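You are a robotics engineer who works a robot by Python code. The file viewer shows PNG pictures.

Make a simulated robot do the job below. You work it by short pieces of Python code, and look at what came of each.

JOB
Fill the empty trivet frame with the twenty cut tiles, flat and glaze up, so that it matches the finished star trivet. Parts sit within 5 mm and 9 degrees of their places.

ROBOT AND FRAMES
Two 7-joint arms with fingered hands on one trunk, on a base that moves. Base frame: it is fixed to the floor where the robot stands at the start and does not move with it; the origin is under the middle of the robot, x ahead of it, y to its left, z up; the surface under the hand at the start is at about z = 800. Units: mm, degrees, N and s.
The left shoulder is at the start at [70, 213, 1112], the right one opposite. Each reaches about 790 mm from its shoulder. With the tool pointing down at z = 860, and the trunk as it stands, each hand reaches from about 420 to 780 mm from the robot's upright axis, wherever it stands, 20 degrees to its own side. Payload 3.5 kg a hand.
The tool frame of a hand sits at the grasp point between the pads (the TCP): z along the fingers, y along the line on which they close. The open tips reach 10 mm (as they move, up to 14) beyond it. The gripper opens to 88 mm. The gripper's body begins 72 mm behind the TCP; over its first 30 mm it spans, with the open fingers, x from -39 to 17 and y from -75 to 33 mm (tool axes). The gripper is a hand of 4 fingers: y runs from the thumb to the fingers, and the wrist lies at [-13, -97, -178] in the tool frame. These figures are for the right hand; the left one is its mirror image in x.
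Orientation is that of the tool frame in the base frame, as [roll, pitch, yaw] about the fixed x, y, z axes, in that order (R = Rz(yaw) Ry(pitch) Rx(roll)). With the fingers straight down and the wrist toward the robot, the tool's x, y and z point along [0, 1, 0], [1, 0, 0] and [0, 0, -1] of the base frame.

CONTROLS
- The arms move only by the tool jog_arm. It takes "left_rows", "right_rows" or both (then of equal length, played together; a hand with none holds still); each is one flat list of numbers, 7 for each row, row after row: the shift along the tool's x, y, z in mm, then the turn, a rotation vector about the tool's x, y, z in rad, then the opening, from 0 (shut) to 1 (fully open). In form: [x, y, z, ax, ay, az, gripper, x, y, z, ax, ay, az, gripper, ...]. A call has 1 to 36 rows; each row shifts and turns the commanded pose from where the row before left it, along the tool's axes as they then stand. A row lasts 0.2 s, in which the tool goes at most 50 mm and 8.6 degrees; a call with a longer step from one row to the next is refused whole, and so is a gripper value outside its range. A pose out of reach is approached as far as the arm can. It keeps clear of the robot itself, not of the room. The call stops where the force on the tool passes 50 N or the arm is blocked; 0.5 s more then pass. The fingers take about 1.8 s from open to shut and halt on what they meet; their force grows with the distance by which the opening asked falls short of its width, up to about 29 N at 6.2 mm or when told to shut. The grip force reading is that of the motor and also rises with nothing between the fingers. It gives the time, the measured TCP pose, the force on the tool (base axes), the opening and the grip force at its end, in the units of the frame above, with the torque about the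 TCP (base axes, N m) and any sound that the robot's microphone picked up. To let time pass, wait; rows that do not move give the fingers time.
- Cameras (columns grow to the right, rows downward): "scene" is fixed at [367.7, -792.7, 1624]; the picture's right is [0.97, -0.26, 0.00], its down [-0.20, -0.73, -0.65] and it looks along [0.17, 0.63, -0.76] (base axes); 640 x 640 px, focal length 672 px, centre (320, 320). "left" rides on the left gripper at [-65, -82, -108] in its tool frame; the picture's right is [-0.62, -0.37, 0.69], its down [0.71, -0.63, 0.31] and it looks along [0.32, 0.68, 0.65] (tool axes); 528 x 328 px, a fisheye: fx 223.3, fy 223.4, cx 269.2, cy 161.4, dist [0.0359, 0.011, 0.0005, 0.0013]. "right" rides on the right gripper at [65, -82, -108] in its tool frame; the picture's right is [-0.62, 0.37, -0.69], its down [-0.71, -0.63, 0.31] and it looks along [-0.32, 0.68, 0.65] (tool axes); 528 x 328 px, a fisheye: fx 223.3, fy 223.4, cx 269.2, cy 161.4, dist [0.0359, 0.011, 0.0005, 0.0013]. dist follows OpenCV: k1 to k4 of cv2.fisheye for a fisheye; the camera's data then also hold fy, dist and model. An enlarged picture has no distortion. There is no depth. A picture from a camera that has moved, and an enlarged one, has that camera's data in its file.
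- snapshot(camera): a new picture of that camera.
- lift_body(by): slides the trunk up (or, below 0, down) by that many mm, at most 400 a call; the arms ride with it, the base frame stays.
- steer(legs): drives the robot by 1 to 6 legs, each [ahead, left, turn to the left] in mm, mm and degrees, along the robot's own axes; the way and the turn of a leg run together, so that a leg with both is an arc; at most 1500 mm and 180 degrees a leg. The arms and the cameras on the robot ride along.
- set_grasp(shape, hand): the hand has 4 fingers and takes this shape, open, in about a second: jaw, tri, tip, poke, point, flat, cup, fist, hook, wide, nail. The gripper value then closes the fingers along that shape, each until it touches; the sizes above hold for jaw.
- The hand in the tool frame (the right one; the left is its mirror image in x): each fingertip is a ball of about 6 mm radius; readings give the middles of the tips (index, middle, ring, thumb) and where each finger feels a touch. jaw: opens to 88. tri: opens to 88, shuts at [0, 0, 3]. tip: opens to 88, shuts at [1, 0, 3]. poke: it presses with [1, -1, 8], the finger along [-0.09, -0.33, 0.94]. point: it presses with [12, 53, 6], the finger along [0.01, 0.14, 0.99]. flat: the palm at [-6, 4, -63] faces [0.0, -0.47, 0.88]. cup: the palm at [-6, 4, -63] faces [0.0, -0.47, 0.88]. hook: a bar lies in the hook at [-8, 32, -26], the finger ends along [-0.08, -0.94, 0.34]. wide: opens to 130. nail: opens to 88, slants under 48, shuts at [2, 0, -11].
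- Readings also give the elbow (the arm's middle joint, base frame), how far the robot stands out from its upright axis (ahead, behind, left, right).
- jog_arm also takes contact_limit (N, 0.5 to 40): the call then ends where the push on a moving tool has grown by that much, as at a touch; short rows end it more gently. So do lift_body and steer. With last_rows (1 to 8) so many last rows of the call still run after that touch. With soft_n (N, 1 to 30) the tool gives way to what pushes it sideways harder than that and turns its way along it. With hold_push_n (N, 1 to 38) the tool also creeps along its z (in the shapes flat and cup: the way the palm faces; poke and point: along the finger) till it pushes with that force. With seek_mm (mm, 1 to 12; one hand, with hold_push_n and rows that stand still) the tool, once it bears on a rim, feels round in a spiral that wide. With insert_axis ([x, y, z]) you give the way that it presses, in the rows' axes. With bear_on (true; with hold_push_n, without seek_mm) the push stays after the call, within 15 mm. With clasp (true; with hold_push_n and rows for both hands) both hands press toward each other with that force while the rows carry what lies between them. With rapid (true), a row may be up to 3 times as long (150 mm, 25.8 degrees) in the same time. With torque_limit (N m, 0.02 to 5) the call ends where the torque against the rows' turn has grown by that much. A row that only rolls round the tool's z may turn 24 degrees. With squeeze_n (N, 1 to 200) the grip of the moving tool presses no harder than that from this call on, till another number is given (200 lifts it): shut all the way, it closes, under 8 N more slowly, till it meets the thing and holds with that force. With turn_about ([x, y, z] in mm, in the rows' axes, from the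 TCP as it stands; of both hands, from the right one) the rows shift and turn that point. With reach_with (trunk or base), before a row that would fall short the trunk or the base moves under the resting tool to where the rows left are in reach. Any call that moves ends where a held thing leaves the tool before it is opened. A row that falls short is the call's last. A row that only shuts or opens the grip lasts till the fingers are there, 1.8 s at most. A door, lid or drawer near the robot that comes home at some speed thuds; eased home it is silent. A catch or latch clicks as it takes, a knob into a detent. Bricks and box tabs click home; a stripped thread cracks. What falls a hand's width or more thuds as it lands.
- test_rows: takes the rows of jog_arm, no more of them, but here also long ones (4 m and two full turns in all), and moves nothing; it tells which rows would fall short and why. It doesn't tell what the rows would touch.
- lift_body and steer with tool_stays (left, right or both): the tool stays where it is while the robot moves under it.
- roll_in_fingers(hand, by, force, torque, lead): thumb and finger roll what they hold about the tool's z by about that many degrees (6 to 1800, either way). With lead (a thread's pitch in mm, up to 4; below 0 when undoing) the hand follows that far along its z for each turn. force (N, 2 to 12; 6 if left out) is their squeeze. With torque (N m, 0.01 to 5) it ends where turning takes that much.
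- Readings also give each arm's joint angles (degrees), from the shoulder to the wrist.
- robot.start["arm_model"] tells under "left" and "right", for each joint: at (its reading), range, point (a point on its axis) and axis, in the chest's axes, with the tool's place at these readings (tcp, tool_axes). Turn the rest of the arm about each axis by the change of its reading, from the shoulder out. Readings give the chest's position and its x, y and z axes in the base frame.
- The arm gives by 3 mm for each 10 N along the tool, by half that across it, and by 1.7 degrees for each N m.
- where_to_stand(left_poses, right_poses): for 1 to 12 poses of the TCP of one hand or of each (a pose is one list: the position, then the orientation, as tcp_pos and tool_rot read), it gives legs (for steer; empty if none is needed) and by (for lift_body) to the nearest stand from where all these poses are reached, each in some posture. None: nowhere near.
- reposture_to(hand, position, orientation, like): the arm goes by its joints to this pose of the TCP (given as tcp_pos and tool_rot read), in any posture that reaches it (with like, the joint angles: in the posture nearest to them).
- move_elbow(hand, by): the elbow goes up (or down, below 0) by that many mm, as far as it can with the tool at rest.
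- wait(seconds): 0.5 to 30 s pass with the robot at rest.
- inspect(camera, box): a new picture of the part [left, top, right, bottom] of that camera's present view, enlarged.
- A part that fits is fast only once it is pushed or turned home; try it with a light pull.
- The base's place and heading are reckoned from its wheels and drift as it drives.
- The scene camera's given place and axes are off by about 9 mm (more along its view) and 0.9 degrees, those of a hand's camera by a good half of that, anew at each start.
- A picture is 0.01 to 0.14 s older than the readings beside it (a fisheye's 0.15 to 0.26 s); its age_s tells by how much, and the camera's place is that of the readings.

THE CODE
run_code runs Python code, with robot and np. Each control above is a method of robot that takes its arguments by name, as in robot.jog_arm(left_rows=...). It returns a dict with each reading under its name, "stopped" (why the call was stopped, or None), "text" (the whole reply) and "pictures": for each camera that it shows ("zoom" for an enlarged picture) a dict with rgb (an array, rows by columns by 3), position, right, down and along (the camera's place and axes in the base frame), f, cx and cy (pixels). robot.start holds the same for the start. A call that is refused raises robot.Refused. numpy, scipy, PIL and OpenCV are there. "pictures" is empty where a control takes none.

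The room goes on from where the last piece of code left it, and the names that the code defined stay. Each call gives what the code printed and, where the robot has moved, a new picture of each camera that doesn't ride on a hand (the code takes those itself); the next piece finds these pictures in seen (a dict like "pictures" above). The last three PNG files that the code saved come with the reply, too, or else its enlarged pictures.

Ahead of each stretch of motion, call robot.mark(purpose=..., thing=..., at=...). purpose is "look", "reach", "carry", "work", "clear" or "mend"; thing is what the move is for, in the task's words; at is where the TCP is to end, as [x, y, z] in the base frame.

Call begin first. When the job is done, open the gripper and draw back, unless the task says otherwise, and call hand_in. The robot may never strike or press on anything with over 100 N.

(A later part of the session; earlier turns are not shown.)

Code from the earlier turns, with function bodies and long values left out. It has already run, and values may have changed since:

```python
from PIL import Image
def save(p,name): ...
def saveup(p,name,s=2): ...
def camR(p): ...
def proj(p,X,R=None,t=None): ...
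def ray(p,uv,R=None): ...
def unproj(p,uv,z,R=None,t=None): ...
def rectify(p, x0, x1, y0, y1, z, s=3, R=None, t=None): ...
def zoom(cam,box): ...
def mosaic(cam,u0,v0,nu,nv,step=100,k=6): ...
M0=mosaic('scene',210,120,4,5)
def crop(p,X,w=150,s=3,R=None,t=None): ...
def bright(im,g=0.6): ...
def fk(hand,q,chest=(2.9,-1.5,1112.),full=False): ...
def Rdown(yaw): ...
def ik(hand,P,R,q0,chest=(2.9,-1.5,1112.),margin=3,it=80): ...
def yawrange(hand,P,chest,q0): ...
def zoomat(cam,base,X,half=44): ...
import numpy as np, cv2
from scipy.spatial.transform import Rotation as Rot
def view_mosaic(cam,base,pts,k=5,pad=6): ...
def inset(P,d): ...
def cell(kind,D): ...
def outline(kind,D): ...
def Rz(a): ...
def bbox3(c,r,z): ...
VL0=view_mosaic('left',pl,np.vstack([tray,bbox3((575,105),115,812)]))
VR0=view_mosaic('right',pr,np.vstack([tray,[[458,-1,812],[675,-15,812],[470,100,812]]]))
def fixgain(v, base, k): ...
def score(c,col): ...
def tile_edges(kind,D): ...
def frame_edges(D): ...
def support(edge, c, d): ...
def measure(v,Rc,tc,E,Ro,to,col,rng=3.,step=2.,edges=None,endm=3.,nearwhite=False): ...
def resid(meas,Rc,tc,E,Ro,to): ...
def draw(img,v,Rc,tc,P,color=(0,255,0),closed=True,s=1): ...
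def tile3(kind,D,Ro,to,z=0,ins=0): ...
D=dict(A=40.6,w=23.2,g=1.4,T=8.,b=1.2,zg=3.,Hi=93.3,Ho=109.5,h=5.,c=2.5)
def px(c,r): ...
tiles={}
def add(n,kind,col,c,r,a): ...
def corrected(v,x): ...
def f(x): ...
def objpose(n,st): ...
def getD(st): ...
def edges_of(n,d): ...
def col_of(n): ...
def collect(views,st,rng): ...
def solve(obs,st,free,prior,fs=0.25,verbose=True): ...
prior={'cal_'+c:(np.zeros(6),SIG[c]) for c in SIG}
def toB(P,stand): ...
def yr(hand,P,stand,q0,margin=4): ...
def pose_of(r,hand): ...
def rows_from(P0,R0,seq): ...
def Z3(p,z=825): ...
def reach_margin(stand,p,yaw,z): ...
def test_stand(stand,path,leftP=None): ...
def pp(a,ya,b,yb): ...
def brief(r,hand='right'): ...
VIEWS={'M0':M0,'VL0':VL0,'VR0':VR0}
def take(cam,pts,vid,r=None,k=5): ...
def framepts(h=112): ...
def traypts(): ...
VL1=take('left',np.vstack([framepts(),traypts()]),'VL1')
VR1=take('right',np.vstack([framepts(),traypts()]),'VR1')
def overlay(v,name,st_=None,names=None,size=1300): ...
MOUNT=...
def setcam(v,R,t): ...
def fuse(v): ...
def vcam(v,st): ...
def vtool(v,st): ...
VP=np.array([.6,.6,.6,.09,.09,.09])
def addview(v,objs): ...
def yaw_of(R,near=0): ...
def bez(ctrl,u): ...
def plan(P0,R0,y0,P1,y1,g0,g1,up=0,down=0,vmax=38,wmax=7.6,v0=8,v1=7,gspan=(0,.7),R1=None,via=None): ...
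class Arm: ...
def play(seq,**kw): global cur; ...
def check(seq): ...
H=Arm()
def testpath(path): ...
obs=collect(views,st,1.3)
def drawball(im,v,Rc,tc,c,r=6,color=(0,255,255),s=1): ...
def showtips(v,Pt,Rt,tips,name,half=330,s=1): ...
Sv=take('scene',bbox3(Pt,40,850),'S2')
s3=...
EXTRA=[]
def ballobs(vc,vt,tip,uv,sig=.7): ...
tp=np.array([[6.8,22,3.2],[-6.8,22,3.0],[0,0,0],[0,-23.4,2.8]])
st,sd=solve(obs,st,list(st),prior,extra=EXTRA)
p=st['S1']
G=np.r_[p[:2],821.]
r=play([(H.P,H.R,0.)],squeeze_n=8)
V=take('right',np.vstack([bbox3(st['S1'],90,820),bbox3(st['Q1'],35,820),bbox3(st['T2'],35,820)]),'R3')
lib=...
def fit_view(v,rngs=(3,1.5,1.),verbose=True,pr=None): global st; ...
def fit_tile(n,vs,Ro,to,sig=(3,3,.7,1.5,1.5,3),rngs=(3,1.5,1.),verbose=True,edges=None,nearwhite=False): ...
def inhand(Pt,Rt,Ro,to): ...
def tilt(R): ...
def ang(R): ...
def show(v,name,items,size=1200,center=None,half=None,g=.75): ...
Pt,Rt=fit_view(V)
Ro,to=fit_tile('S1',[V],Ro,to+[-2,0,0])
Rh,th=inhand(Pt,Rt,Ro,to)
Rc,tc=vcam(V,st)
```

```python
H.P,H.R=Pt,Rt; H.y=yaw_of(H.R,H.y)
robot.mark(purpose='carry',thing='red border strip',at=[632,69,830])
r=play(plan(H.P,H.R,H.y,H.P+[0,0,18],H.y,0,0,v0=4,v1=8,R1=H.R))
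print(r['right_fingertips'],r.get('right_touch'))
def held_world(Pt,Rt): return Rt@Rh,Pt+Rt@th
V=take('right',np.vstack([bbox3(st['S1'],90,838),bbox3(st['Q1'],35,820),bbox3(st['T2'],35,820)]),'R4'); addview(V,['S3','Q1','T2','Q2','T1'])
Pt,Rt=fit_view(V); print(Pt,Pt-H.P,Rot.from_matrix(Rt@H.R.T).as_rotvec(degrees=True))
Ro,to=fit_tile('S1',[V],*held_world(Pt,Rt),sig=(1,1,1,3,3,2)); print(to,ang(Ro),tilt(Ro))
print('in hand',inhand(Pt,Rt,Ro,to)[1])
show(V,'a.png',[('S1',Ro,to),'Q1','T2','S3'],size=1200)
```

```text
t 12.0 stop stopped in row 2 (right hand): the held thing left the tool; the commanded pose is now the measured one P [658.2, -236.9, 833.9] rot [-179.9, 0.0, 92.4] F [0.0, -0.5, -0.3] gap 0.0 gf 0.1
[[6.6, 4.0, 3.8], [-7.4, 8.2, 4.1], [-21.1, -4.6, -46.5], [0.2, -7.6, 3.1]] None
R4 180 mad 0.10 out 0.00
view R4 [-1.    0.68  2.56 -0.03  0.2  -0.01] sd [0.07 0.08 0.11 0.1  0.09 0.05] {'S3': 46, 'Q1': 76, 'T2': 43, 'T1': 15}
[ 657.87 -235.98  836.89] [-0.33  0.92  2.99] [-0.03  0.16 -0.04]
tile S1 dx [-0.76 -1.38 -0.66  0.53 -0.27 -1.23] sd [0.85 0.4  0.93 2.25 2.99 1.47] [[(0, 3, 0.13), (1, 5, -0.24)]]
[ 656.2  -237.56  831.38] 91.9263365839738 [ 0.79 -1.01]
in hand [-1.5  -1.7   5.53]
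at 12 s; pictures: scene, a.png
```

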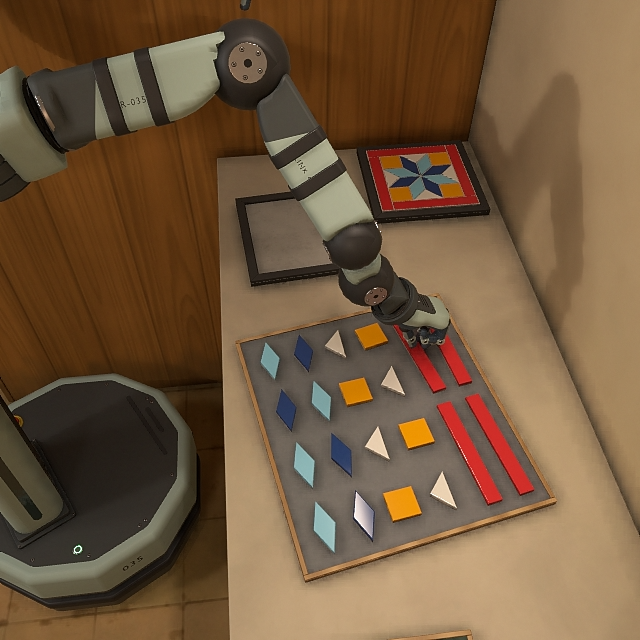

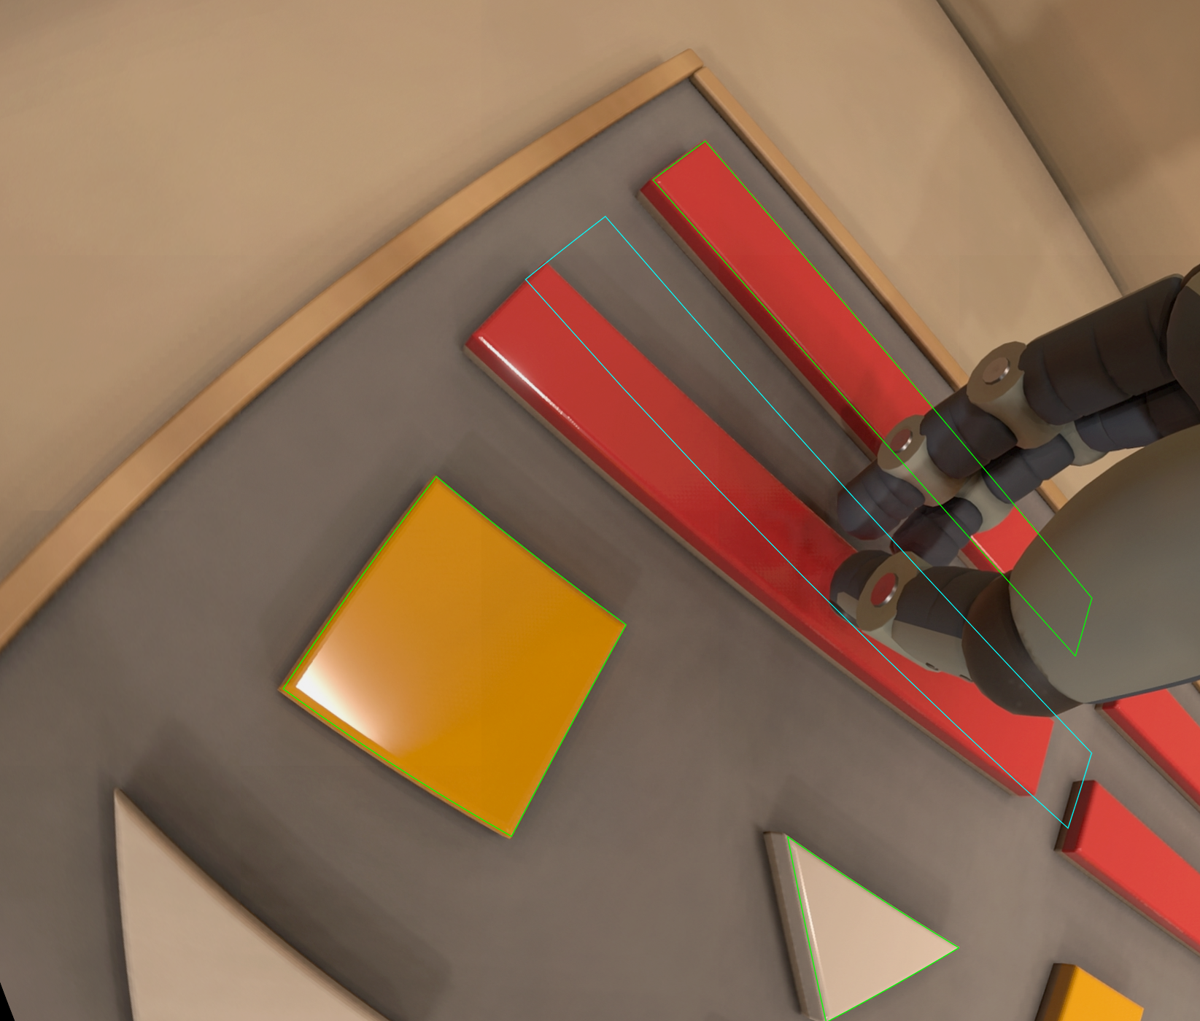

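```python
tiles['S1b']=dict(kind='S',col='red'); st['S1b']=st['S1']+[-3,0,4]
Ro,to=fit_tile('S1b',[V],*objpose('S1b',st),sig=(4,4,.05,.05,.05,4),rngs=(6,3,1.5,1))
st['S1b']=np.r_[to[:2],ang(Ro)]; print(st['S1b'])
V['objs'].append('S1b')
views=[M0,VL0,VR0,VL1,VR1,VIEWS['R2'],VIEWS['R3'],VIEWS['R4']]
obs=collect(views,st,1.2)
st,sd=solve(obs,st,list(st),prior,extra=EXTRA)
for k in st:
    if k not in tiles or k=='S1b': print(k,st[k],sd[k])
print([f(st) for f,_ in EXTRA])
for i in ('R2','R3','R4'):
    v=VIEWS[i]; print(i,vtool(v,st)[0],'read',v['pivot'],'cam',v['raw'][1]-v['raw'][0]@MOUNT['right'][1].T@MOUNT['right'][0])
show(V,'a.png',['S1b','Q1','T2','S3'],size=1000)
Pt,Rt=vtool(V,st); showtips(V,Pt,Rt,V['tips'],'b.png',500,2)
Sv4=take('scene',bbox3(Pt,40,830),'S4'); showtips(Sv4,Pt,Rt,V['tips'],'c.png',400,3)
```

```text
tile S1b dx [ 0.81 -0.07  0.01 -0.01 -0.    0.49] sd [0.08 0.1  0.05 0.05 0.05 0.1 ] [[(0, 13, -0.03), (1, 30, -0.05), (2, 13, -0.05), (3, 17, -0.15)]]
[ 657.89 -236.4    96.92]
M0 1566 mad 0.06 out 0.02
VL0 1007 mad 0.09 out 0.04
VR0 1369 mad 0.16 out 0.02
VL1 172 mad 0.05 out 0.00
VR1 1358 mad 0.14 out 0.02
R2 297 mad 0.06 out 0.01
R3 170 mad 0.08 out 0.00
R4 246 mad 0.07 out 0.00
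frame [553.41  62.78  -2.97] [1.   0.71 0.14]
top [816.69] [0.71]
floor [813.09] [0.74]
dims [ 40.08  21.82   1.07   1.25   3.12  91.02 106.67   5.08] [0.06 0.06 0.05 0.31 0.18 0.15 0.19 0.21]
cal_scene [-5.39  7.31 -7.75 -0.78 -0.16 -0.61] [1.59 0.82 1.46 0.04 0.1  0.11]
cal_left [  0.08  -2.15 -10.23   0.1   -0.09  -0.34] [1.06 1.13 1.06 0.12 0.1  0.12]
cal_right [-4.01  2.04  3.38  0.16 -0.41  0.06] [0.42 0.45 0.7  0.11 0.07 0.1 ]
v_VL0 [-0.14 -0.12  0.64 -0.04 -0.01 -0.  ] [0.54 0.54 0.46 0.08 0.08 0.07]
v_VR0 [ 0.08  0.21 -0.9  -0.01 -0.09  0.01] [0.53 0.53 0.39 0.05 0.06 0.07]
v_VL1 [ 0.09  0.08 -0.56  0.03  0.01  0.01] [0.54 0.53 0.47 0.08 0.08 0.07]
v_VR1 [-0.52 -0.14  0.28  0.04 -0.06 -0.01] [0.42 0.44 0.45 0.05 0.06 0.05]
odo [-0.75  1.04  0.26] [0.89 1.   0.07]
v_R2 [ 0.69 -0.52 -1.03  0.01  0.03  0.02] [0.32 0.33 0.32 0.07 0.08 0.05]
v_R3 [0.54 0.24 0.52 0.02 0.05 0.01] [0.32 0.33 0.35 0.08 0.08 0.06]
v_R4 [-0.67  0.3   1.07 -0.01  0.09 -0.01] [0.32 0.33 0.34 0.07 0.08 0.06]
S1b [ 658.19 -236.72   96.86] [0.57 0.5  0.19]
[array([-1.1 ,  0.14,  0.01]), array([ 0.38,  0.13, -0.04]), array([-0.28, -0.48,  0.13]), array([ 0.43,  0.74, -0.09]), array([-0.14, -0.2 ,  0.02])]
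R2 [ 659.1  -235.21  857.39] read [ 658.1 -235.1  858.7] cam [ 658.72 -234.29  858.14]
R3 [ 659.13 -236.52  821.86] read [ 658.4 -236.2  821.5] cam [ 658.79 -237.31  821.18]
R4 [ 658.19 -236.36  835.41] read [ 658.2 -236.9  833.9] cam [ 659.53 -236.43  834.78]
b.png origin 1939 1033
c.png origin 410 0
at 12 s; pictures: a.png, b.png, c.png
```

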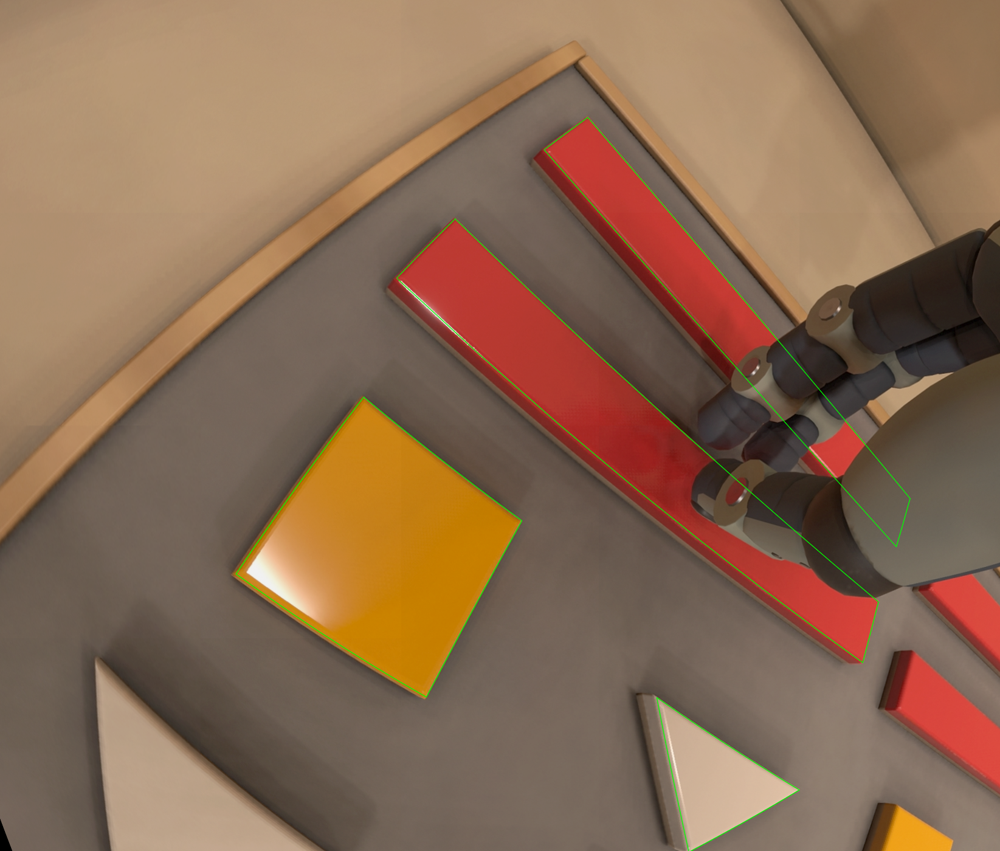

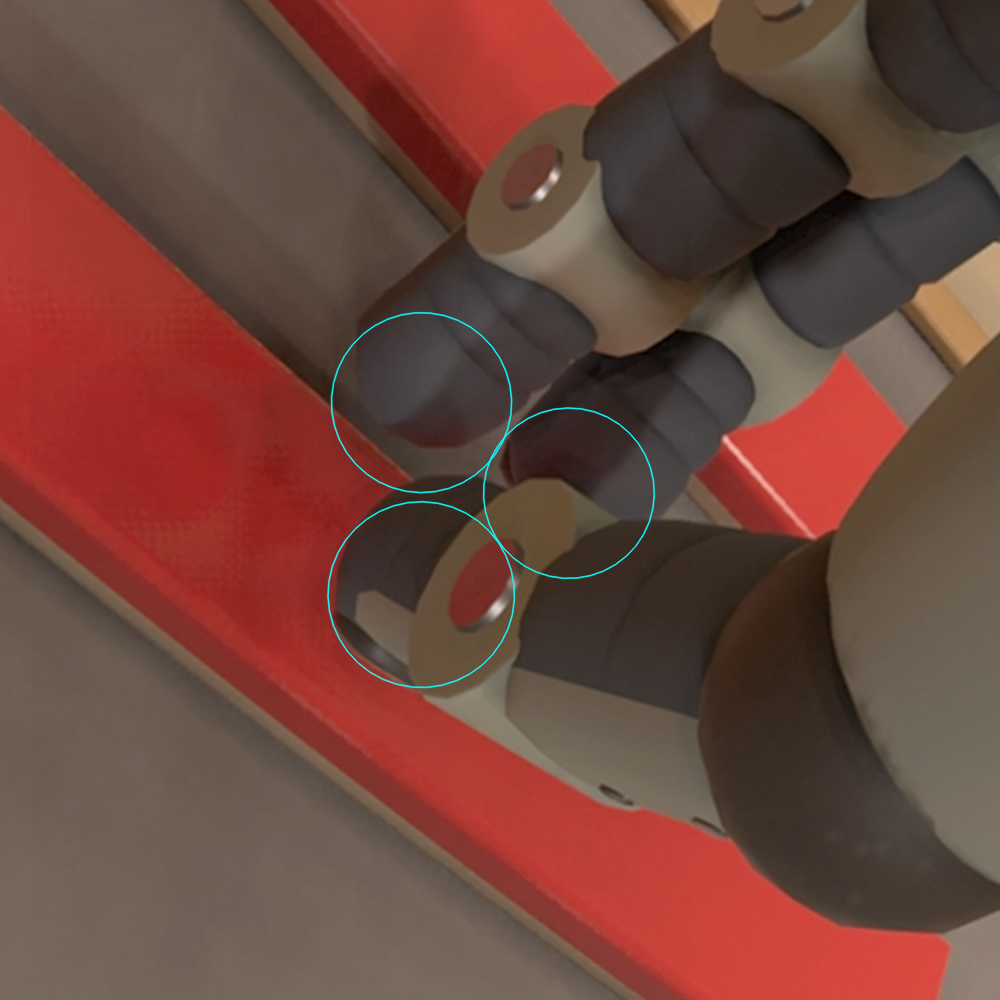

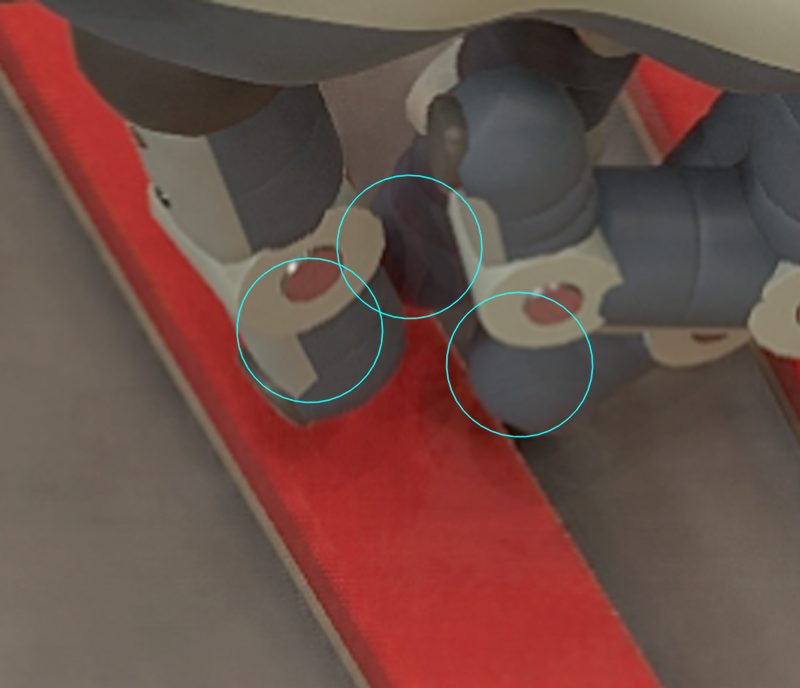

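```python
H.P,H.R=vtool(V,st); H.y=yaw_of(H.R,H.y); H.g=0
p=st['S1b']; y=p[2]-90; G=np.r_[p[:2]+[.8,0],823.]
robot.mark(purpose='mend',thing='red border strip',at=[float(G[0]),float(G[1]),818.])
P0=H.P.copy()
seq=[(np.r_[P0[:2]+(G[:2]-P0[:2])*a,z],Rdown(H.y+(y-H.y)*a),g) for a,z,g in((.3,P0[2],.37),(.6,P0[2],.37),(.9,P0[2]-1,.37),(1,832,.37),(1,827,.37),(1,823,.37))]
r=play(seq)
r=play([(np.r_[G[:2],823-.8*i],Rdown(y),.37) for i in range(1,13)],contact_limit=2)
print(r['text'])
V=take('right',np.vstack([bbox3(st['S1'],90,820),bbox3(st['Q1'],35,820),bbox3(st['T2'],35,820)]),'R5'); addview(V,['S3','Q1','T2','Q2','T1','S1b'])
Pt,Rt=fit_view(V); print(Pt,Pt-H.P,Rot.from_matrix(Rt@H.R.T).as_rotvec(degrees=True))
show(V,'a.png',['S1b','Q1','T2','S3'],size=1000)
```

```text
t 13.6 rows 6 P [ 658.99 -236.72  823.  ] yaw 6.9 meas-bel [ 0.71  0.52 -1.  ] [-0.19 -0.12 -0.16] F [0.4, 0.5, -0.2] gap 30.4 gf 0.1
t 15.5 stop stopped in row 7 (right hand): the force on the tool changed by as much as was asked; the commanded pose now lies on the row's line, as far along as the tool got P [660.8, -236.2, 818.8] rot [179.9, 0.2, 96.7] F [0.3, -0.6, 0.1] gap 30.7 gf 0.1
clock: 15.5
left_tcp_pos: [546.2, 205.5, 1163.3]
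left_tool_rot: [-179.8, 0.0, 112.4]
left_ft_force: [-0.4, 0.1, 0.0]
left_wrist_torque: [0.02, 0.01, 0.0]
left_finger_gap: 87.5
left_gripper_force: 0.0
left_shape: jaw
left_fingertips: [[-5.4, 48.9, 1.6], [8.9, 50.0, 3.0], [22.9, 50.2, -0.3], [0.0, -50.1, 0.8]]
left_joint angles: [141.8, -10.3, 51.7, 74.8, 53.2, -24.0, -1.9]
left_elbow: [195.6, 266.6, 1416.1]
right_tcp_pos: [660.8, -236.2, 818.8]
right_tool_rot: [179.9, 0.2, 96.7]
right_ft_force: [0.3, -0.6, 0.1]
right_wrist_torque: [-0.01, 0.05, -0.02]
right_finger_gap: 30.7
right_gripper_force: 0.1
right_shape: tri
right_fingertips: [[8.0, 22.0, 3.3], [-6.7, 22.0, 3.7], [-21.1, -4.6, -46.5], [-0.2, -23.2, 2.7]]
right_touch: [-, [-11.2, 21.7, 9.6], -, [3.2, -26.2, 9.8]]
right_joint angles: [102.1, 21.0, -38.0, 83.3, -35.6, 20.5, -1.8]
right_elbow: [450.9, -145.9, 1234.5]
right joints allow a turn about the tool's z of: [130.0, -50.0]
trunk travel left (down, up): [-763.0, 77.0]
robot x, y, heading: [10.1, 33.9, 22.5]
stands out: [624.0, 265.0, 273.0, 544.0]
chest position: [14.2, 35.6, 1199.6]
chest axes: [[0.9238, 0.3829, -0.0033], [-0.3829, 0.9238, 0.0016], [0.0037, -0.0003, 1.0]]
stopped in row 7 (right hand): the force on the tool changed by as much as was asked; the commanded pose now lies on the row's line, as far along as the tool got
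R5 233 mad 0.06 out 0.00
view R5 [-0.44 -0.09 -0.26  0.06  0.12  0.01] sd [0.07 0.07 0.1  0.07 0.08 0.05] {'S3': 44, 'Q1': 76, 'T2': 33, 'T1': 16, 'S1b': 64}
[ 660.38 -236.43  818.7 ] [-0.42 -0.23 -0.1 ] [ 0.12  0.06 -0.  ]
at 16 s; pictures: scene, a.png
```

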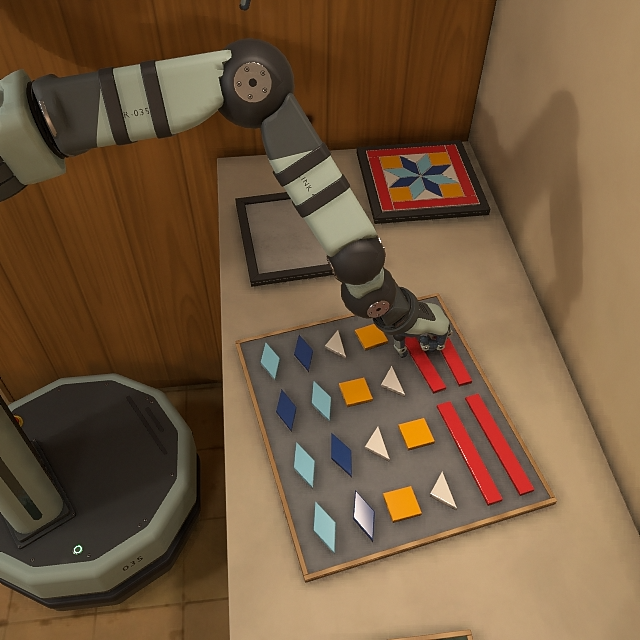

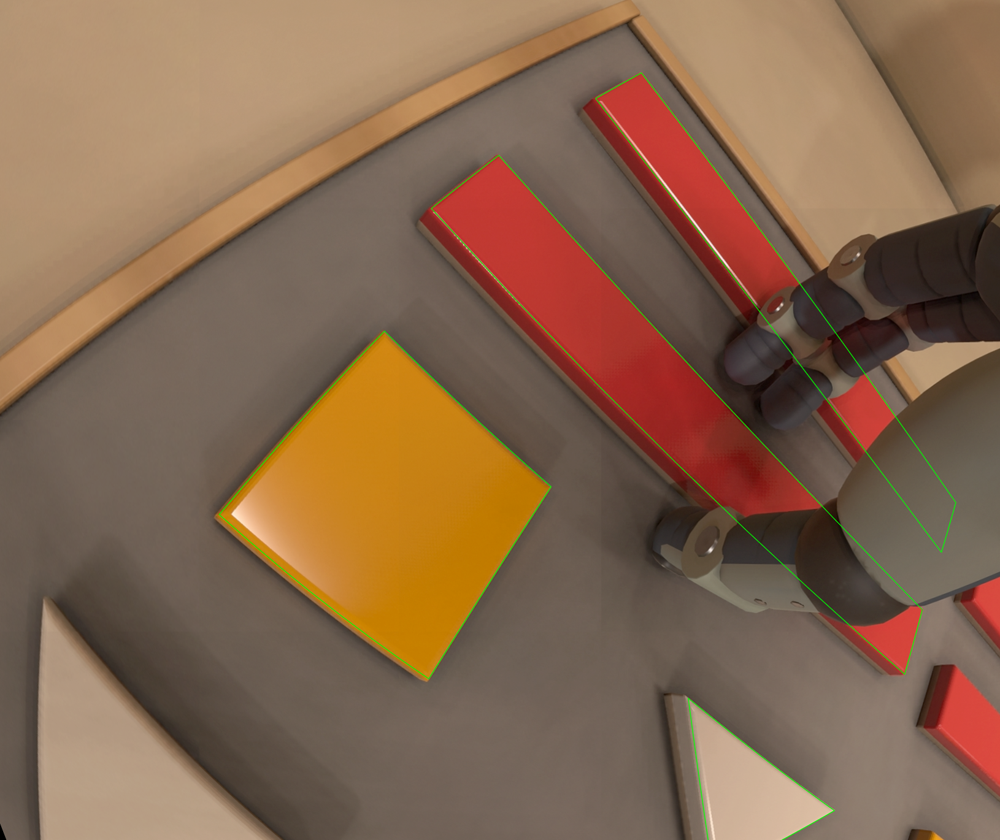

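```python
H.P,H.R=Pt,Rt; H.y=yaw_of(H.R,H.y)
r=play([(H.P,H.R,0.)],squeeze_n=8)
print(r['right_fingertips'],r.get('right_touch'))
V=take('right',np.vstack([bbox3(st['S1'],90,820),bbox3(st['Q1'],35,820),bbox3(st['T2'],35,820)]),'R6'); addview(V,['S3','Q1','T2','Q2','T1'])
Pt,Rt=fit_view(V); print(Pt,Pt-H.P,Rot.from_matrix(Rt@H.R.T).as_rotvec(degrees=True))
Ro,to=fit_tile('S1',[V],*objpose('S1b',st),sig=(3,1,1,2,4,4),rngs=(5,3,1.5,1)); print(to,ang(Ro),tilt(Ro))
Rh,th=inhand(Pt,Rt,Ro,to); print('in hand',th)
show(V,'a.png',[('S1',Ro,to),'Q1','T2','S3'],size=1200)
```

```text
t 16.2 rows 1 P [ 660.38 -236.43  818.7 ] yaw 6.7 meas-bel [-0.08  0.03  0.2 ] [-0.13  0.03  0.  ] F [-0.7, 0.5, 1.2] gap 18.7 gf 0.0
[[6.8, 14.5, 3.6], [-6.8, 15.0, 4.7], [-21.1, -4.6, -46.5], [0.1, -17.4, 3.1]] [None, [-6.9, 10.1, 4.6], None, [2.1, -18.5, 7.8]]
R6 169 mad 0.06 out 0.00
view R6 [-0.13 -0.04 -0.36  0.03  0.08  0.01] sd [0.07 0.08 0.12 0.1  0.09 0.06] {'S3': 44, 'Q1': 76, 'T2': 33, 'T1': 16}
[ 660.19 -236.6   818.72] [-0.18 -0.16  0.02] [-0.04  0.03 -0.01]
tile S1 dx [-0.22 -0.12  0.37  0.33 -0.94  0.25] sd [0.37 0.23 0.55 0.42 1.06 0.35] [[(0, 13, 0.0), (1, 22, -0.02), (2, 13, 0.02), (3, 21, -0.01)]]
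[ 657.97 -236.84  817.06] 97.11456480331975 [ 0.33 -0.94]
in hand [ 0.02 -2.24  1.66]
at 16 s; pictures: scene, a.png
```

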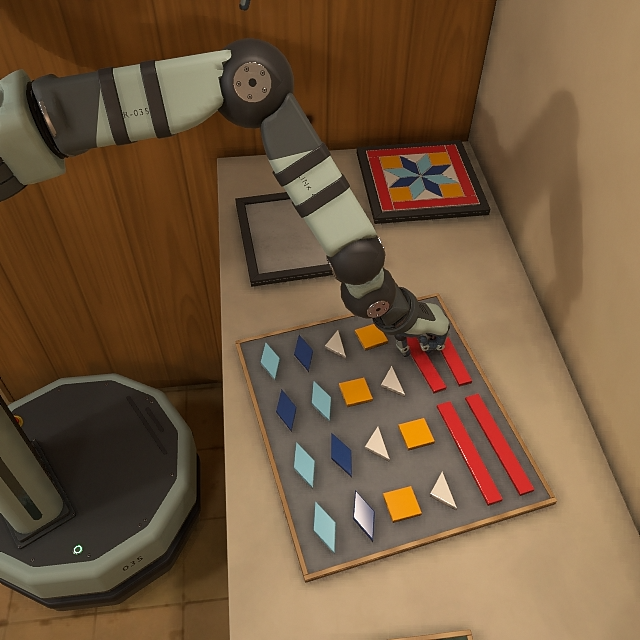

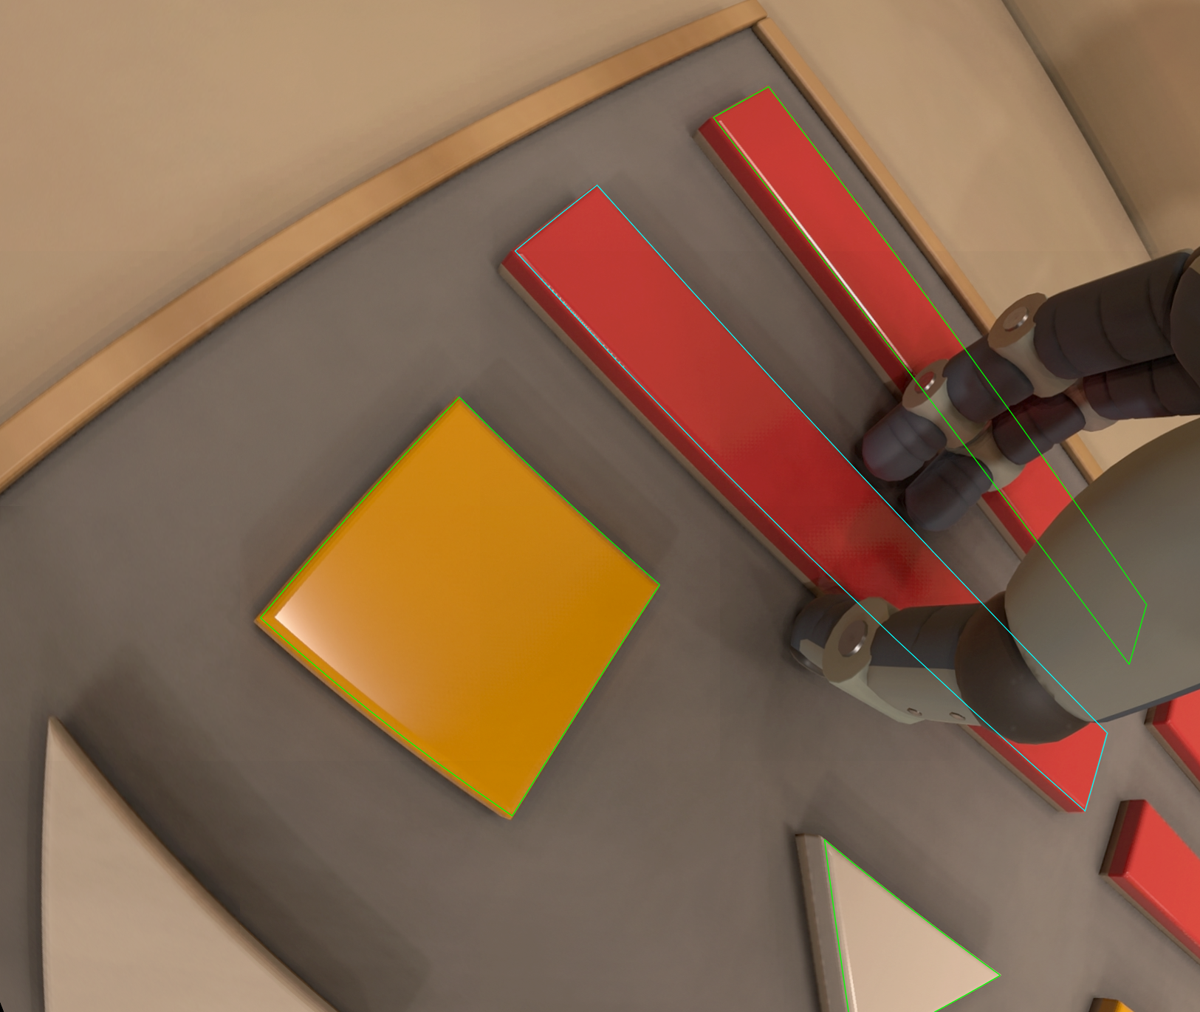

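```python
r=play([(H.P,H.R,0.)]*3)
print(r['right_fingertips'],r.get('right_touch'),r.get('right_mean force'))
```

```text
t 17.3 rows 3 P [ 660.38 -236.43  818.7 ] yaw 6.7 meas-bel [ 0.22 -0.07  0.1 ] [-0.12 -0.06  0.  ] F [-1.0, -0.4, 0.8] gap 14.9 gf 7.8
[[6.8, 13.1, 2.6], [-6.7, 12.4, 2.4], [-20.7, -6.1, -51.4], [0.3, -15.9, 2.6]] [[6.9, 9.7, 4.0], [-6.8, 9.3, 2.8], None, [0.3, -13.1, 4.3]] [-0.06, -0.1, 0.89]
at 17 s; pictures: scene
```

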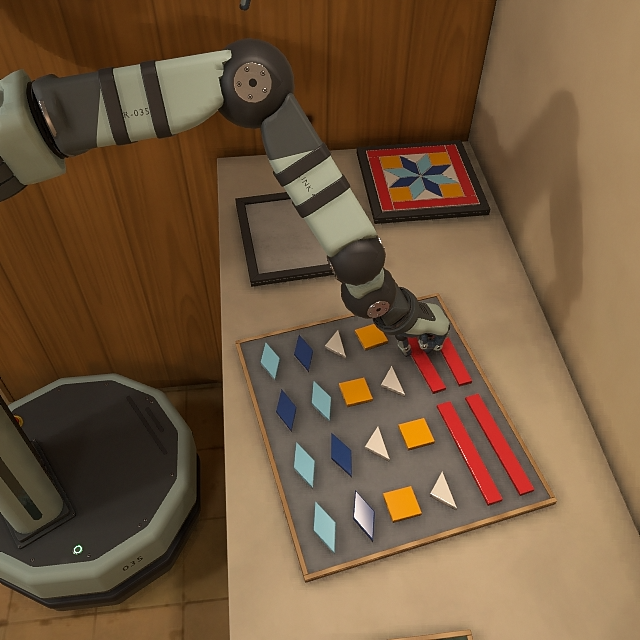

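```python
robot.mark(purpose='carry',thing='red border strip',at=[632,69,828])
r=play(plan(H.P,H.R,H.y,H.P+[0,0,20],H.y,0,0,v0=3,v1=8,R1=H.R))
print(r['right_fingertips'],r.get('right_touch'))
V=take('right',np.vstack([bbox3(st['S1'],90,836),bbox3(st['Q1'],35,820),bbox3(st['T2'],35,820)]),'R7'); addview(V,['S3','Q1','T2','Q2','T1'])
Pt,Rt=fit_view(V); print(Pt,Pt-H.P,Rot.from_matrix(Rt@H.R.T).as_rotvec(degrees=True))
Ro,to=fit_tile('S1',[V],*held_world(Pt,Rt),sig=(1,1,1,3,5,2),rngs=(5,3,1.5,1)); print(to,ang(Ro),tilt(Ro))
print('in hand',inhand(Pt,Rt,Ro,to)[1])
show(V,'a.png',[('S1',Ro,to),'Q1','T2','S3'],size=1200)
Sv=take('scene',bbox3(st['S1'],90,836),'S7'); show(Sv,'b.png',[('S1',Ro,to),'Q1','T2','S3'],size=1200)
```

```text
t 18.3 rows 3 P [ 660.38 -236.43  838.7 ] yaw 6.7 meas-bel [-1.08 -0.07 -0.1 ] [-0.12 -0.06  0.  ] F [-0.1, -0.3, -1.1] gap 14.9 gf 8.2
[[6.8, 13.1, 2.6], [-6.7, 12.4, 2.4], [-21.1, -4.3, -54.9], [0.3, -15.9, 2.6]] [[7.5, 9.3, 3.0], [-6.9, 9.5, 2.5], None, [0.3, -11.7, 2.8]]
R7 178 mad 0.05 out 0.00
view R7 [ 0.81  0.42 -3.8   0.04  0.07 -0.03] sd [0.07 0.08 0.12 0.1  0.09 0.05] {'S3': 45, 'Q1': 76, 'T2': 38, 'T1': 19}
[ 660.17 -236.08  835.57] [-0.21  0.35 -3.13] [-0.04 -0.01 -0.01]
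tile S1 dx [ 0.61 -0.15  0.13  0.03  0.81 -1.07] sd [0.37 0.23 0.53 0.41 1.07 0.36] [[(0, 13, 0.0), (1, 23, 0.01), (2, 13, 0.02), (3, 20, 0.01)]]
[ 658.56 -236.47  834.04] 96.02885722520409 [ 0.34 -0.17]
in hand [-0.2  -1.65  1.54]
at 18 s; pictures: scene, a.png, b.png
```

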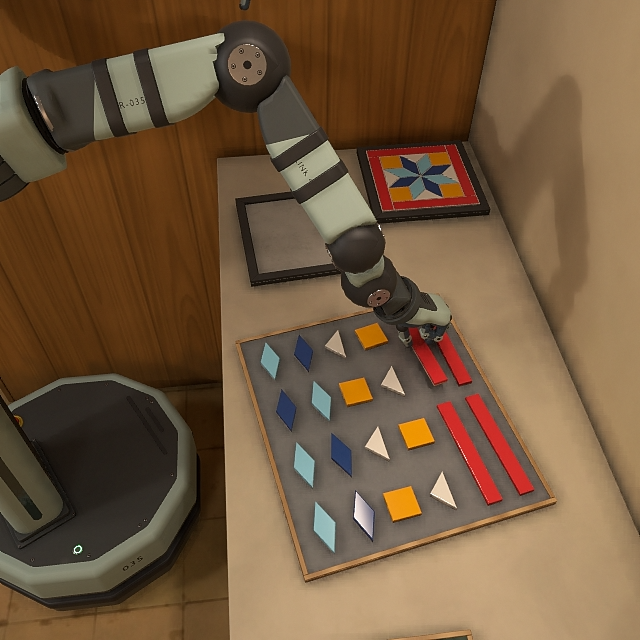

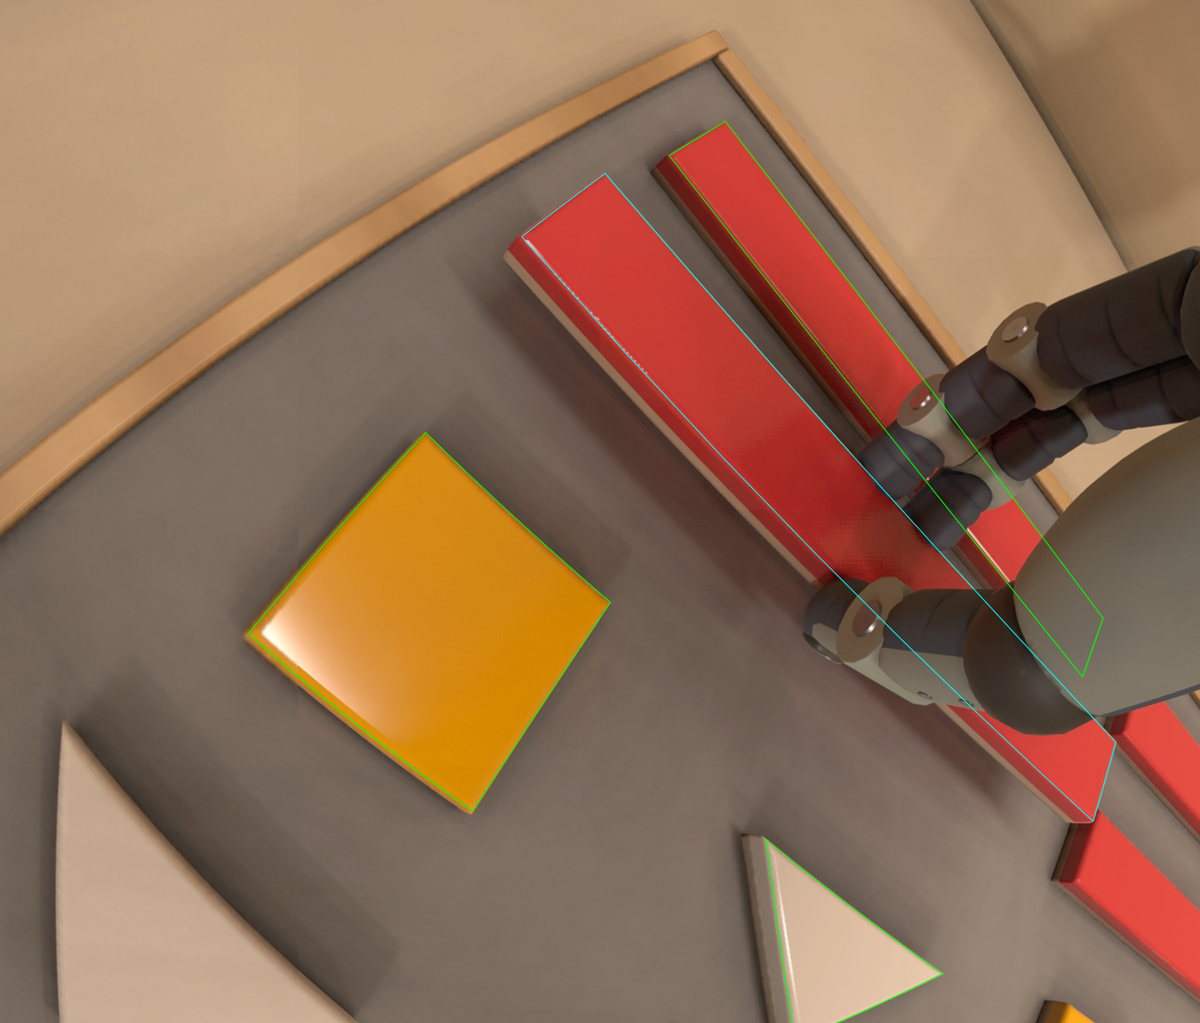

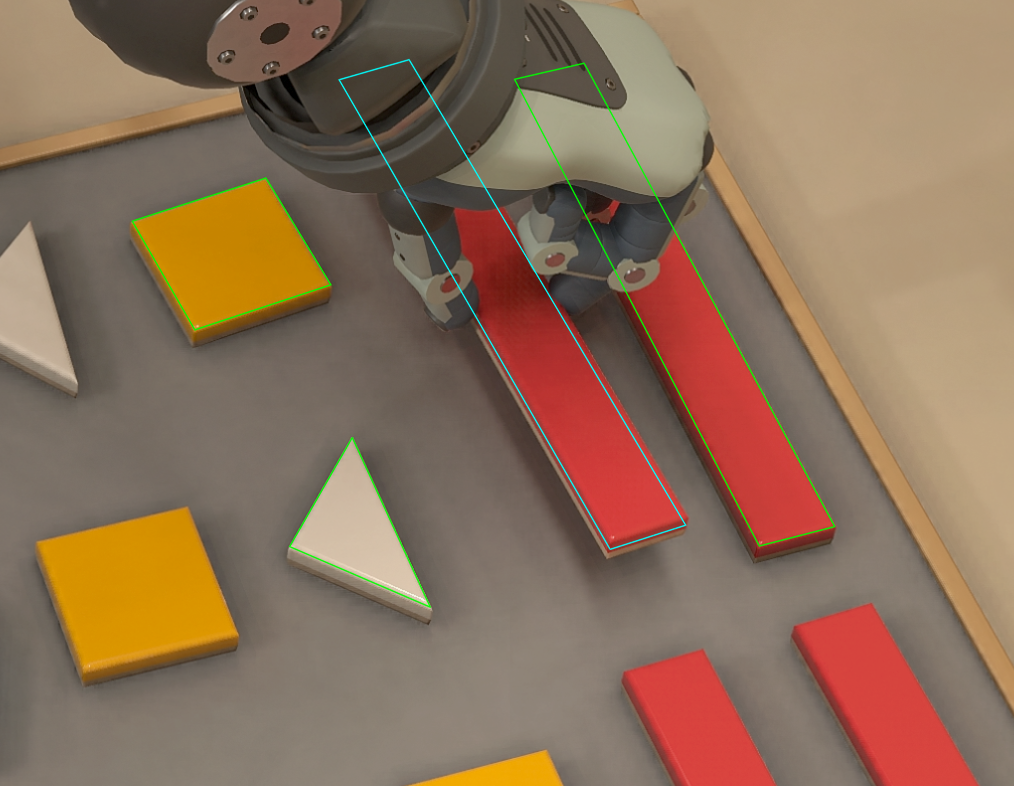

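```python
for i in ('R2','R7'): prior['v_'+i]=(np.zeros(6),np.array([1,1,3,.12,.12,.12]))
Rh,th=inhand(Pt,Rt,Ro,to)
lib=r'''
def slot(name,bias=None):
    """place of a tile in the frame's own axes: u, v, angle"""
    d=getD(st); A=d['A']; w=d['w']; I=A*(2+np.sqrt(2))/2; kind,k=name[0],int(name[1:])
    if kind=='S': b=.7 if bias is None else bias; p=np.array([I+w/2+b,w/2+b,0]); a=90; t=90*k
    if kind=='Q': b=1. if bias is None else bias; p=np.array([I-A/2+b,I-A/2+b,0]); a=0; t=90*k
    if kind=='T': b=1. if bias is None else bias; p=np.array([I-A/np.sqrt(2)/3+b,0,0]); a=180; t=90*k
    if kind=='R': b=1.2 if bias is None else bias; p=np.array([A*np.cos(np.pi/8)+b,0,0]); a=0; t=22.5+45*k
    return np.r_[(Rz(t)@p)[:2],a+t]
def toW(p):
    f=st['frame']; return np.r_[f[:2]+Rz(f[2])[:2,:2]@p[:2],p[2]+f[2]]
def toF(p):
    f=st['frame']; return np.r_[Rz(-f[2])[:2,:2]@(p[:2]-f[:2]),p[2]-f[2]]
SYM=dict(S=180,Q=90,T=360,R=180)
def hand_for(n,pw,bottom,yaw_near,level=True):
    """tool pose that holds tile n over the world place pw with its underside at that height over the frame's floor"""
    s=SYM[tiles[n]['kind']]; best=None
    for j in range(-8,9):
        a=pw[2]+s*j; R=Rz(a)@Rh.T
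        if not level:
            R=Rdown(yaw_of(R))
        y=yaw_of(R,yaw_near)
        if best is None or abs(y-yaw_near)<abs(best[1]-yaw_near)-1e-6: best=(R,y)
    R,y=best
    return np.r_[pw[:2],st['floor'][0]+bottom+D['T']]-R@th,R,y
def still(n=2,g=None): return [(H.P.copy(),H.R.copy(),H.g if g is None else g)]*n
def hold(seq,n=2): return list(seq)+[seq[-1]]*n
PLACED={}
def objpose(n,st):
    if n=='frame': return Rz(st['frame'][2]),np.r_[st['frame'][:2],st['floor'][0]]
    p=st[n]; return Rz(p[2]),np.r_[p[:2],st['floor'][0]+D['T'] if n in PLACED else st['top'][0]]
'''
open('lib7.py','w').write(lib); exec(lib)
s3=open('lib3.py').read().replace("def objpose(n,st):","def objpose_old(n,st):").replace("'floor' if n=='frame' else 'top'","'floor' if (n=='frame' or n in PLACED) else 'top'"); open('lib3.py','w').write(s3); exec(s3)
pw=toW(slot('S0')); P1,R1,y1=hand_for('S1',pw,13,0,level=False); print(pw,P1,y1)
robot.mark(purpose='carry',thing='red border strip',at=[float(P1[0]),float(P1[1]),828.])
seq=hold(plan(H.P,H.R,H.y,P1,y1,0,0,up=20,down=25,v0=6,v1=5)); print(check(seq))
r=play(seq); print(r.get('right_touch'))
V=take('right',np.vstack([framepts(),tile3('S',getD(st),Rz(pw[2]),np.r_[pw[:2],835])]),'R8'); addview(V,['frame'])
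Pt,Rt=fit_view(V); print(Pt,Pt-H.P,Rot.from_matrix(Rt@H.R.T).as_rotvec(degrees=True))
Ro,to=fit_tile('S1',[V],*held_world(Pt,Rt),sig=(1,1,1,3,5,2),rngs=(4,2,1)); print(to,ang(Ro),tilt(Ro))
print('in hand',inhand(Pt,Rt,Ro,to)[1])
show(V,'a.png',[('S1',Ro,to),'frame'],size=1500)
```

```text
[633.94  70.23  87.03] [635.6   70.36 835.63] -2.31842111183397
every row is in reach
t 21.5 rows 14 P [635.6   70.36 835.63] yaw -2.3 meas-bel [-2.7   2.24 -0.33] [ 0.1  -0.    0.12] F [-0.8, -0.7, -1.0] gap 14.7 gf 8.0
[[7.7, 9.0, 3.4], [-6.2, 9.3, 2.8], None, [-0.6, -11.6, 2.9]]
R8 47 mad 0.03 out 0.00
view R8 [ 0.66 -0.24  0.47 -0.03 -0.01  0.01] sd [0.32 0.15 0.27 0.11 0.13 0.1 ] {'frame': 47}
[633.66  71.74 836.12] [-1.93  1.38  0.49] [ 0.08 -0.02  0.15]
tile S1 dx [-0.1  -0.39  0.21  0.24  0.45  1.2 ] sd [0.4  0.18 0.56 0.49 1.08 0.35] [[(0, 13, 0.0), (1, 23, -0.0), (2, 12, 0.03), (3, 21, -0.01)]]
[631.91  71.21 834.79] 88.37121136931049 [0.75 0.27]
in hand [-0.59 -1.73  1.33]
at 22 s; pictures: scene, a.png
```

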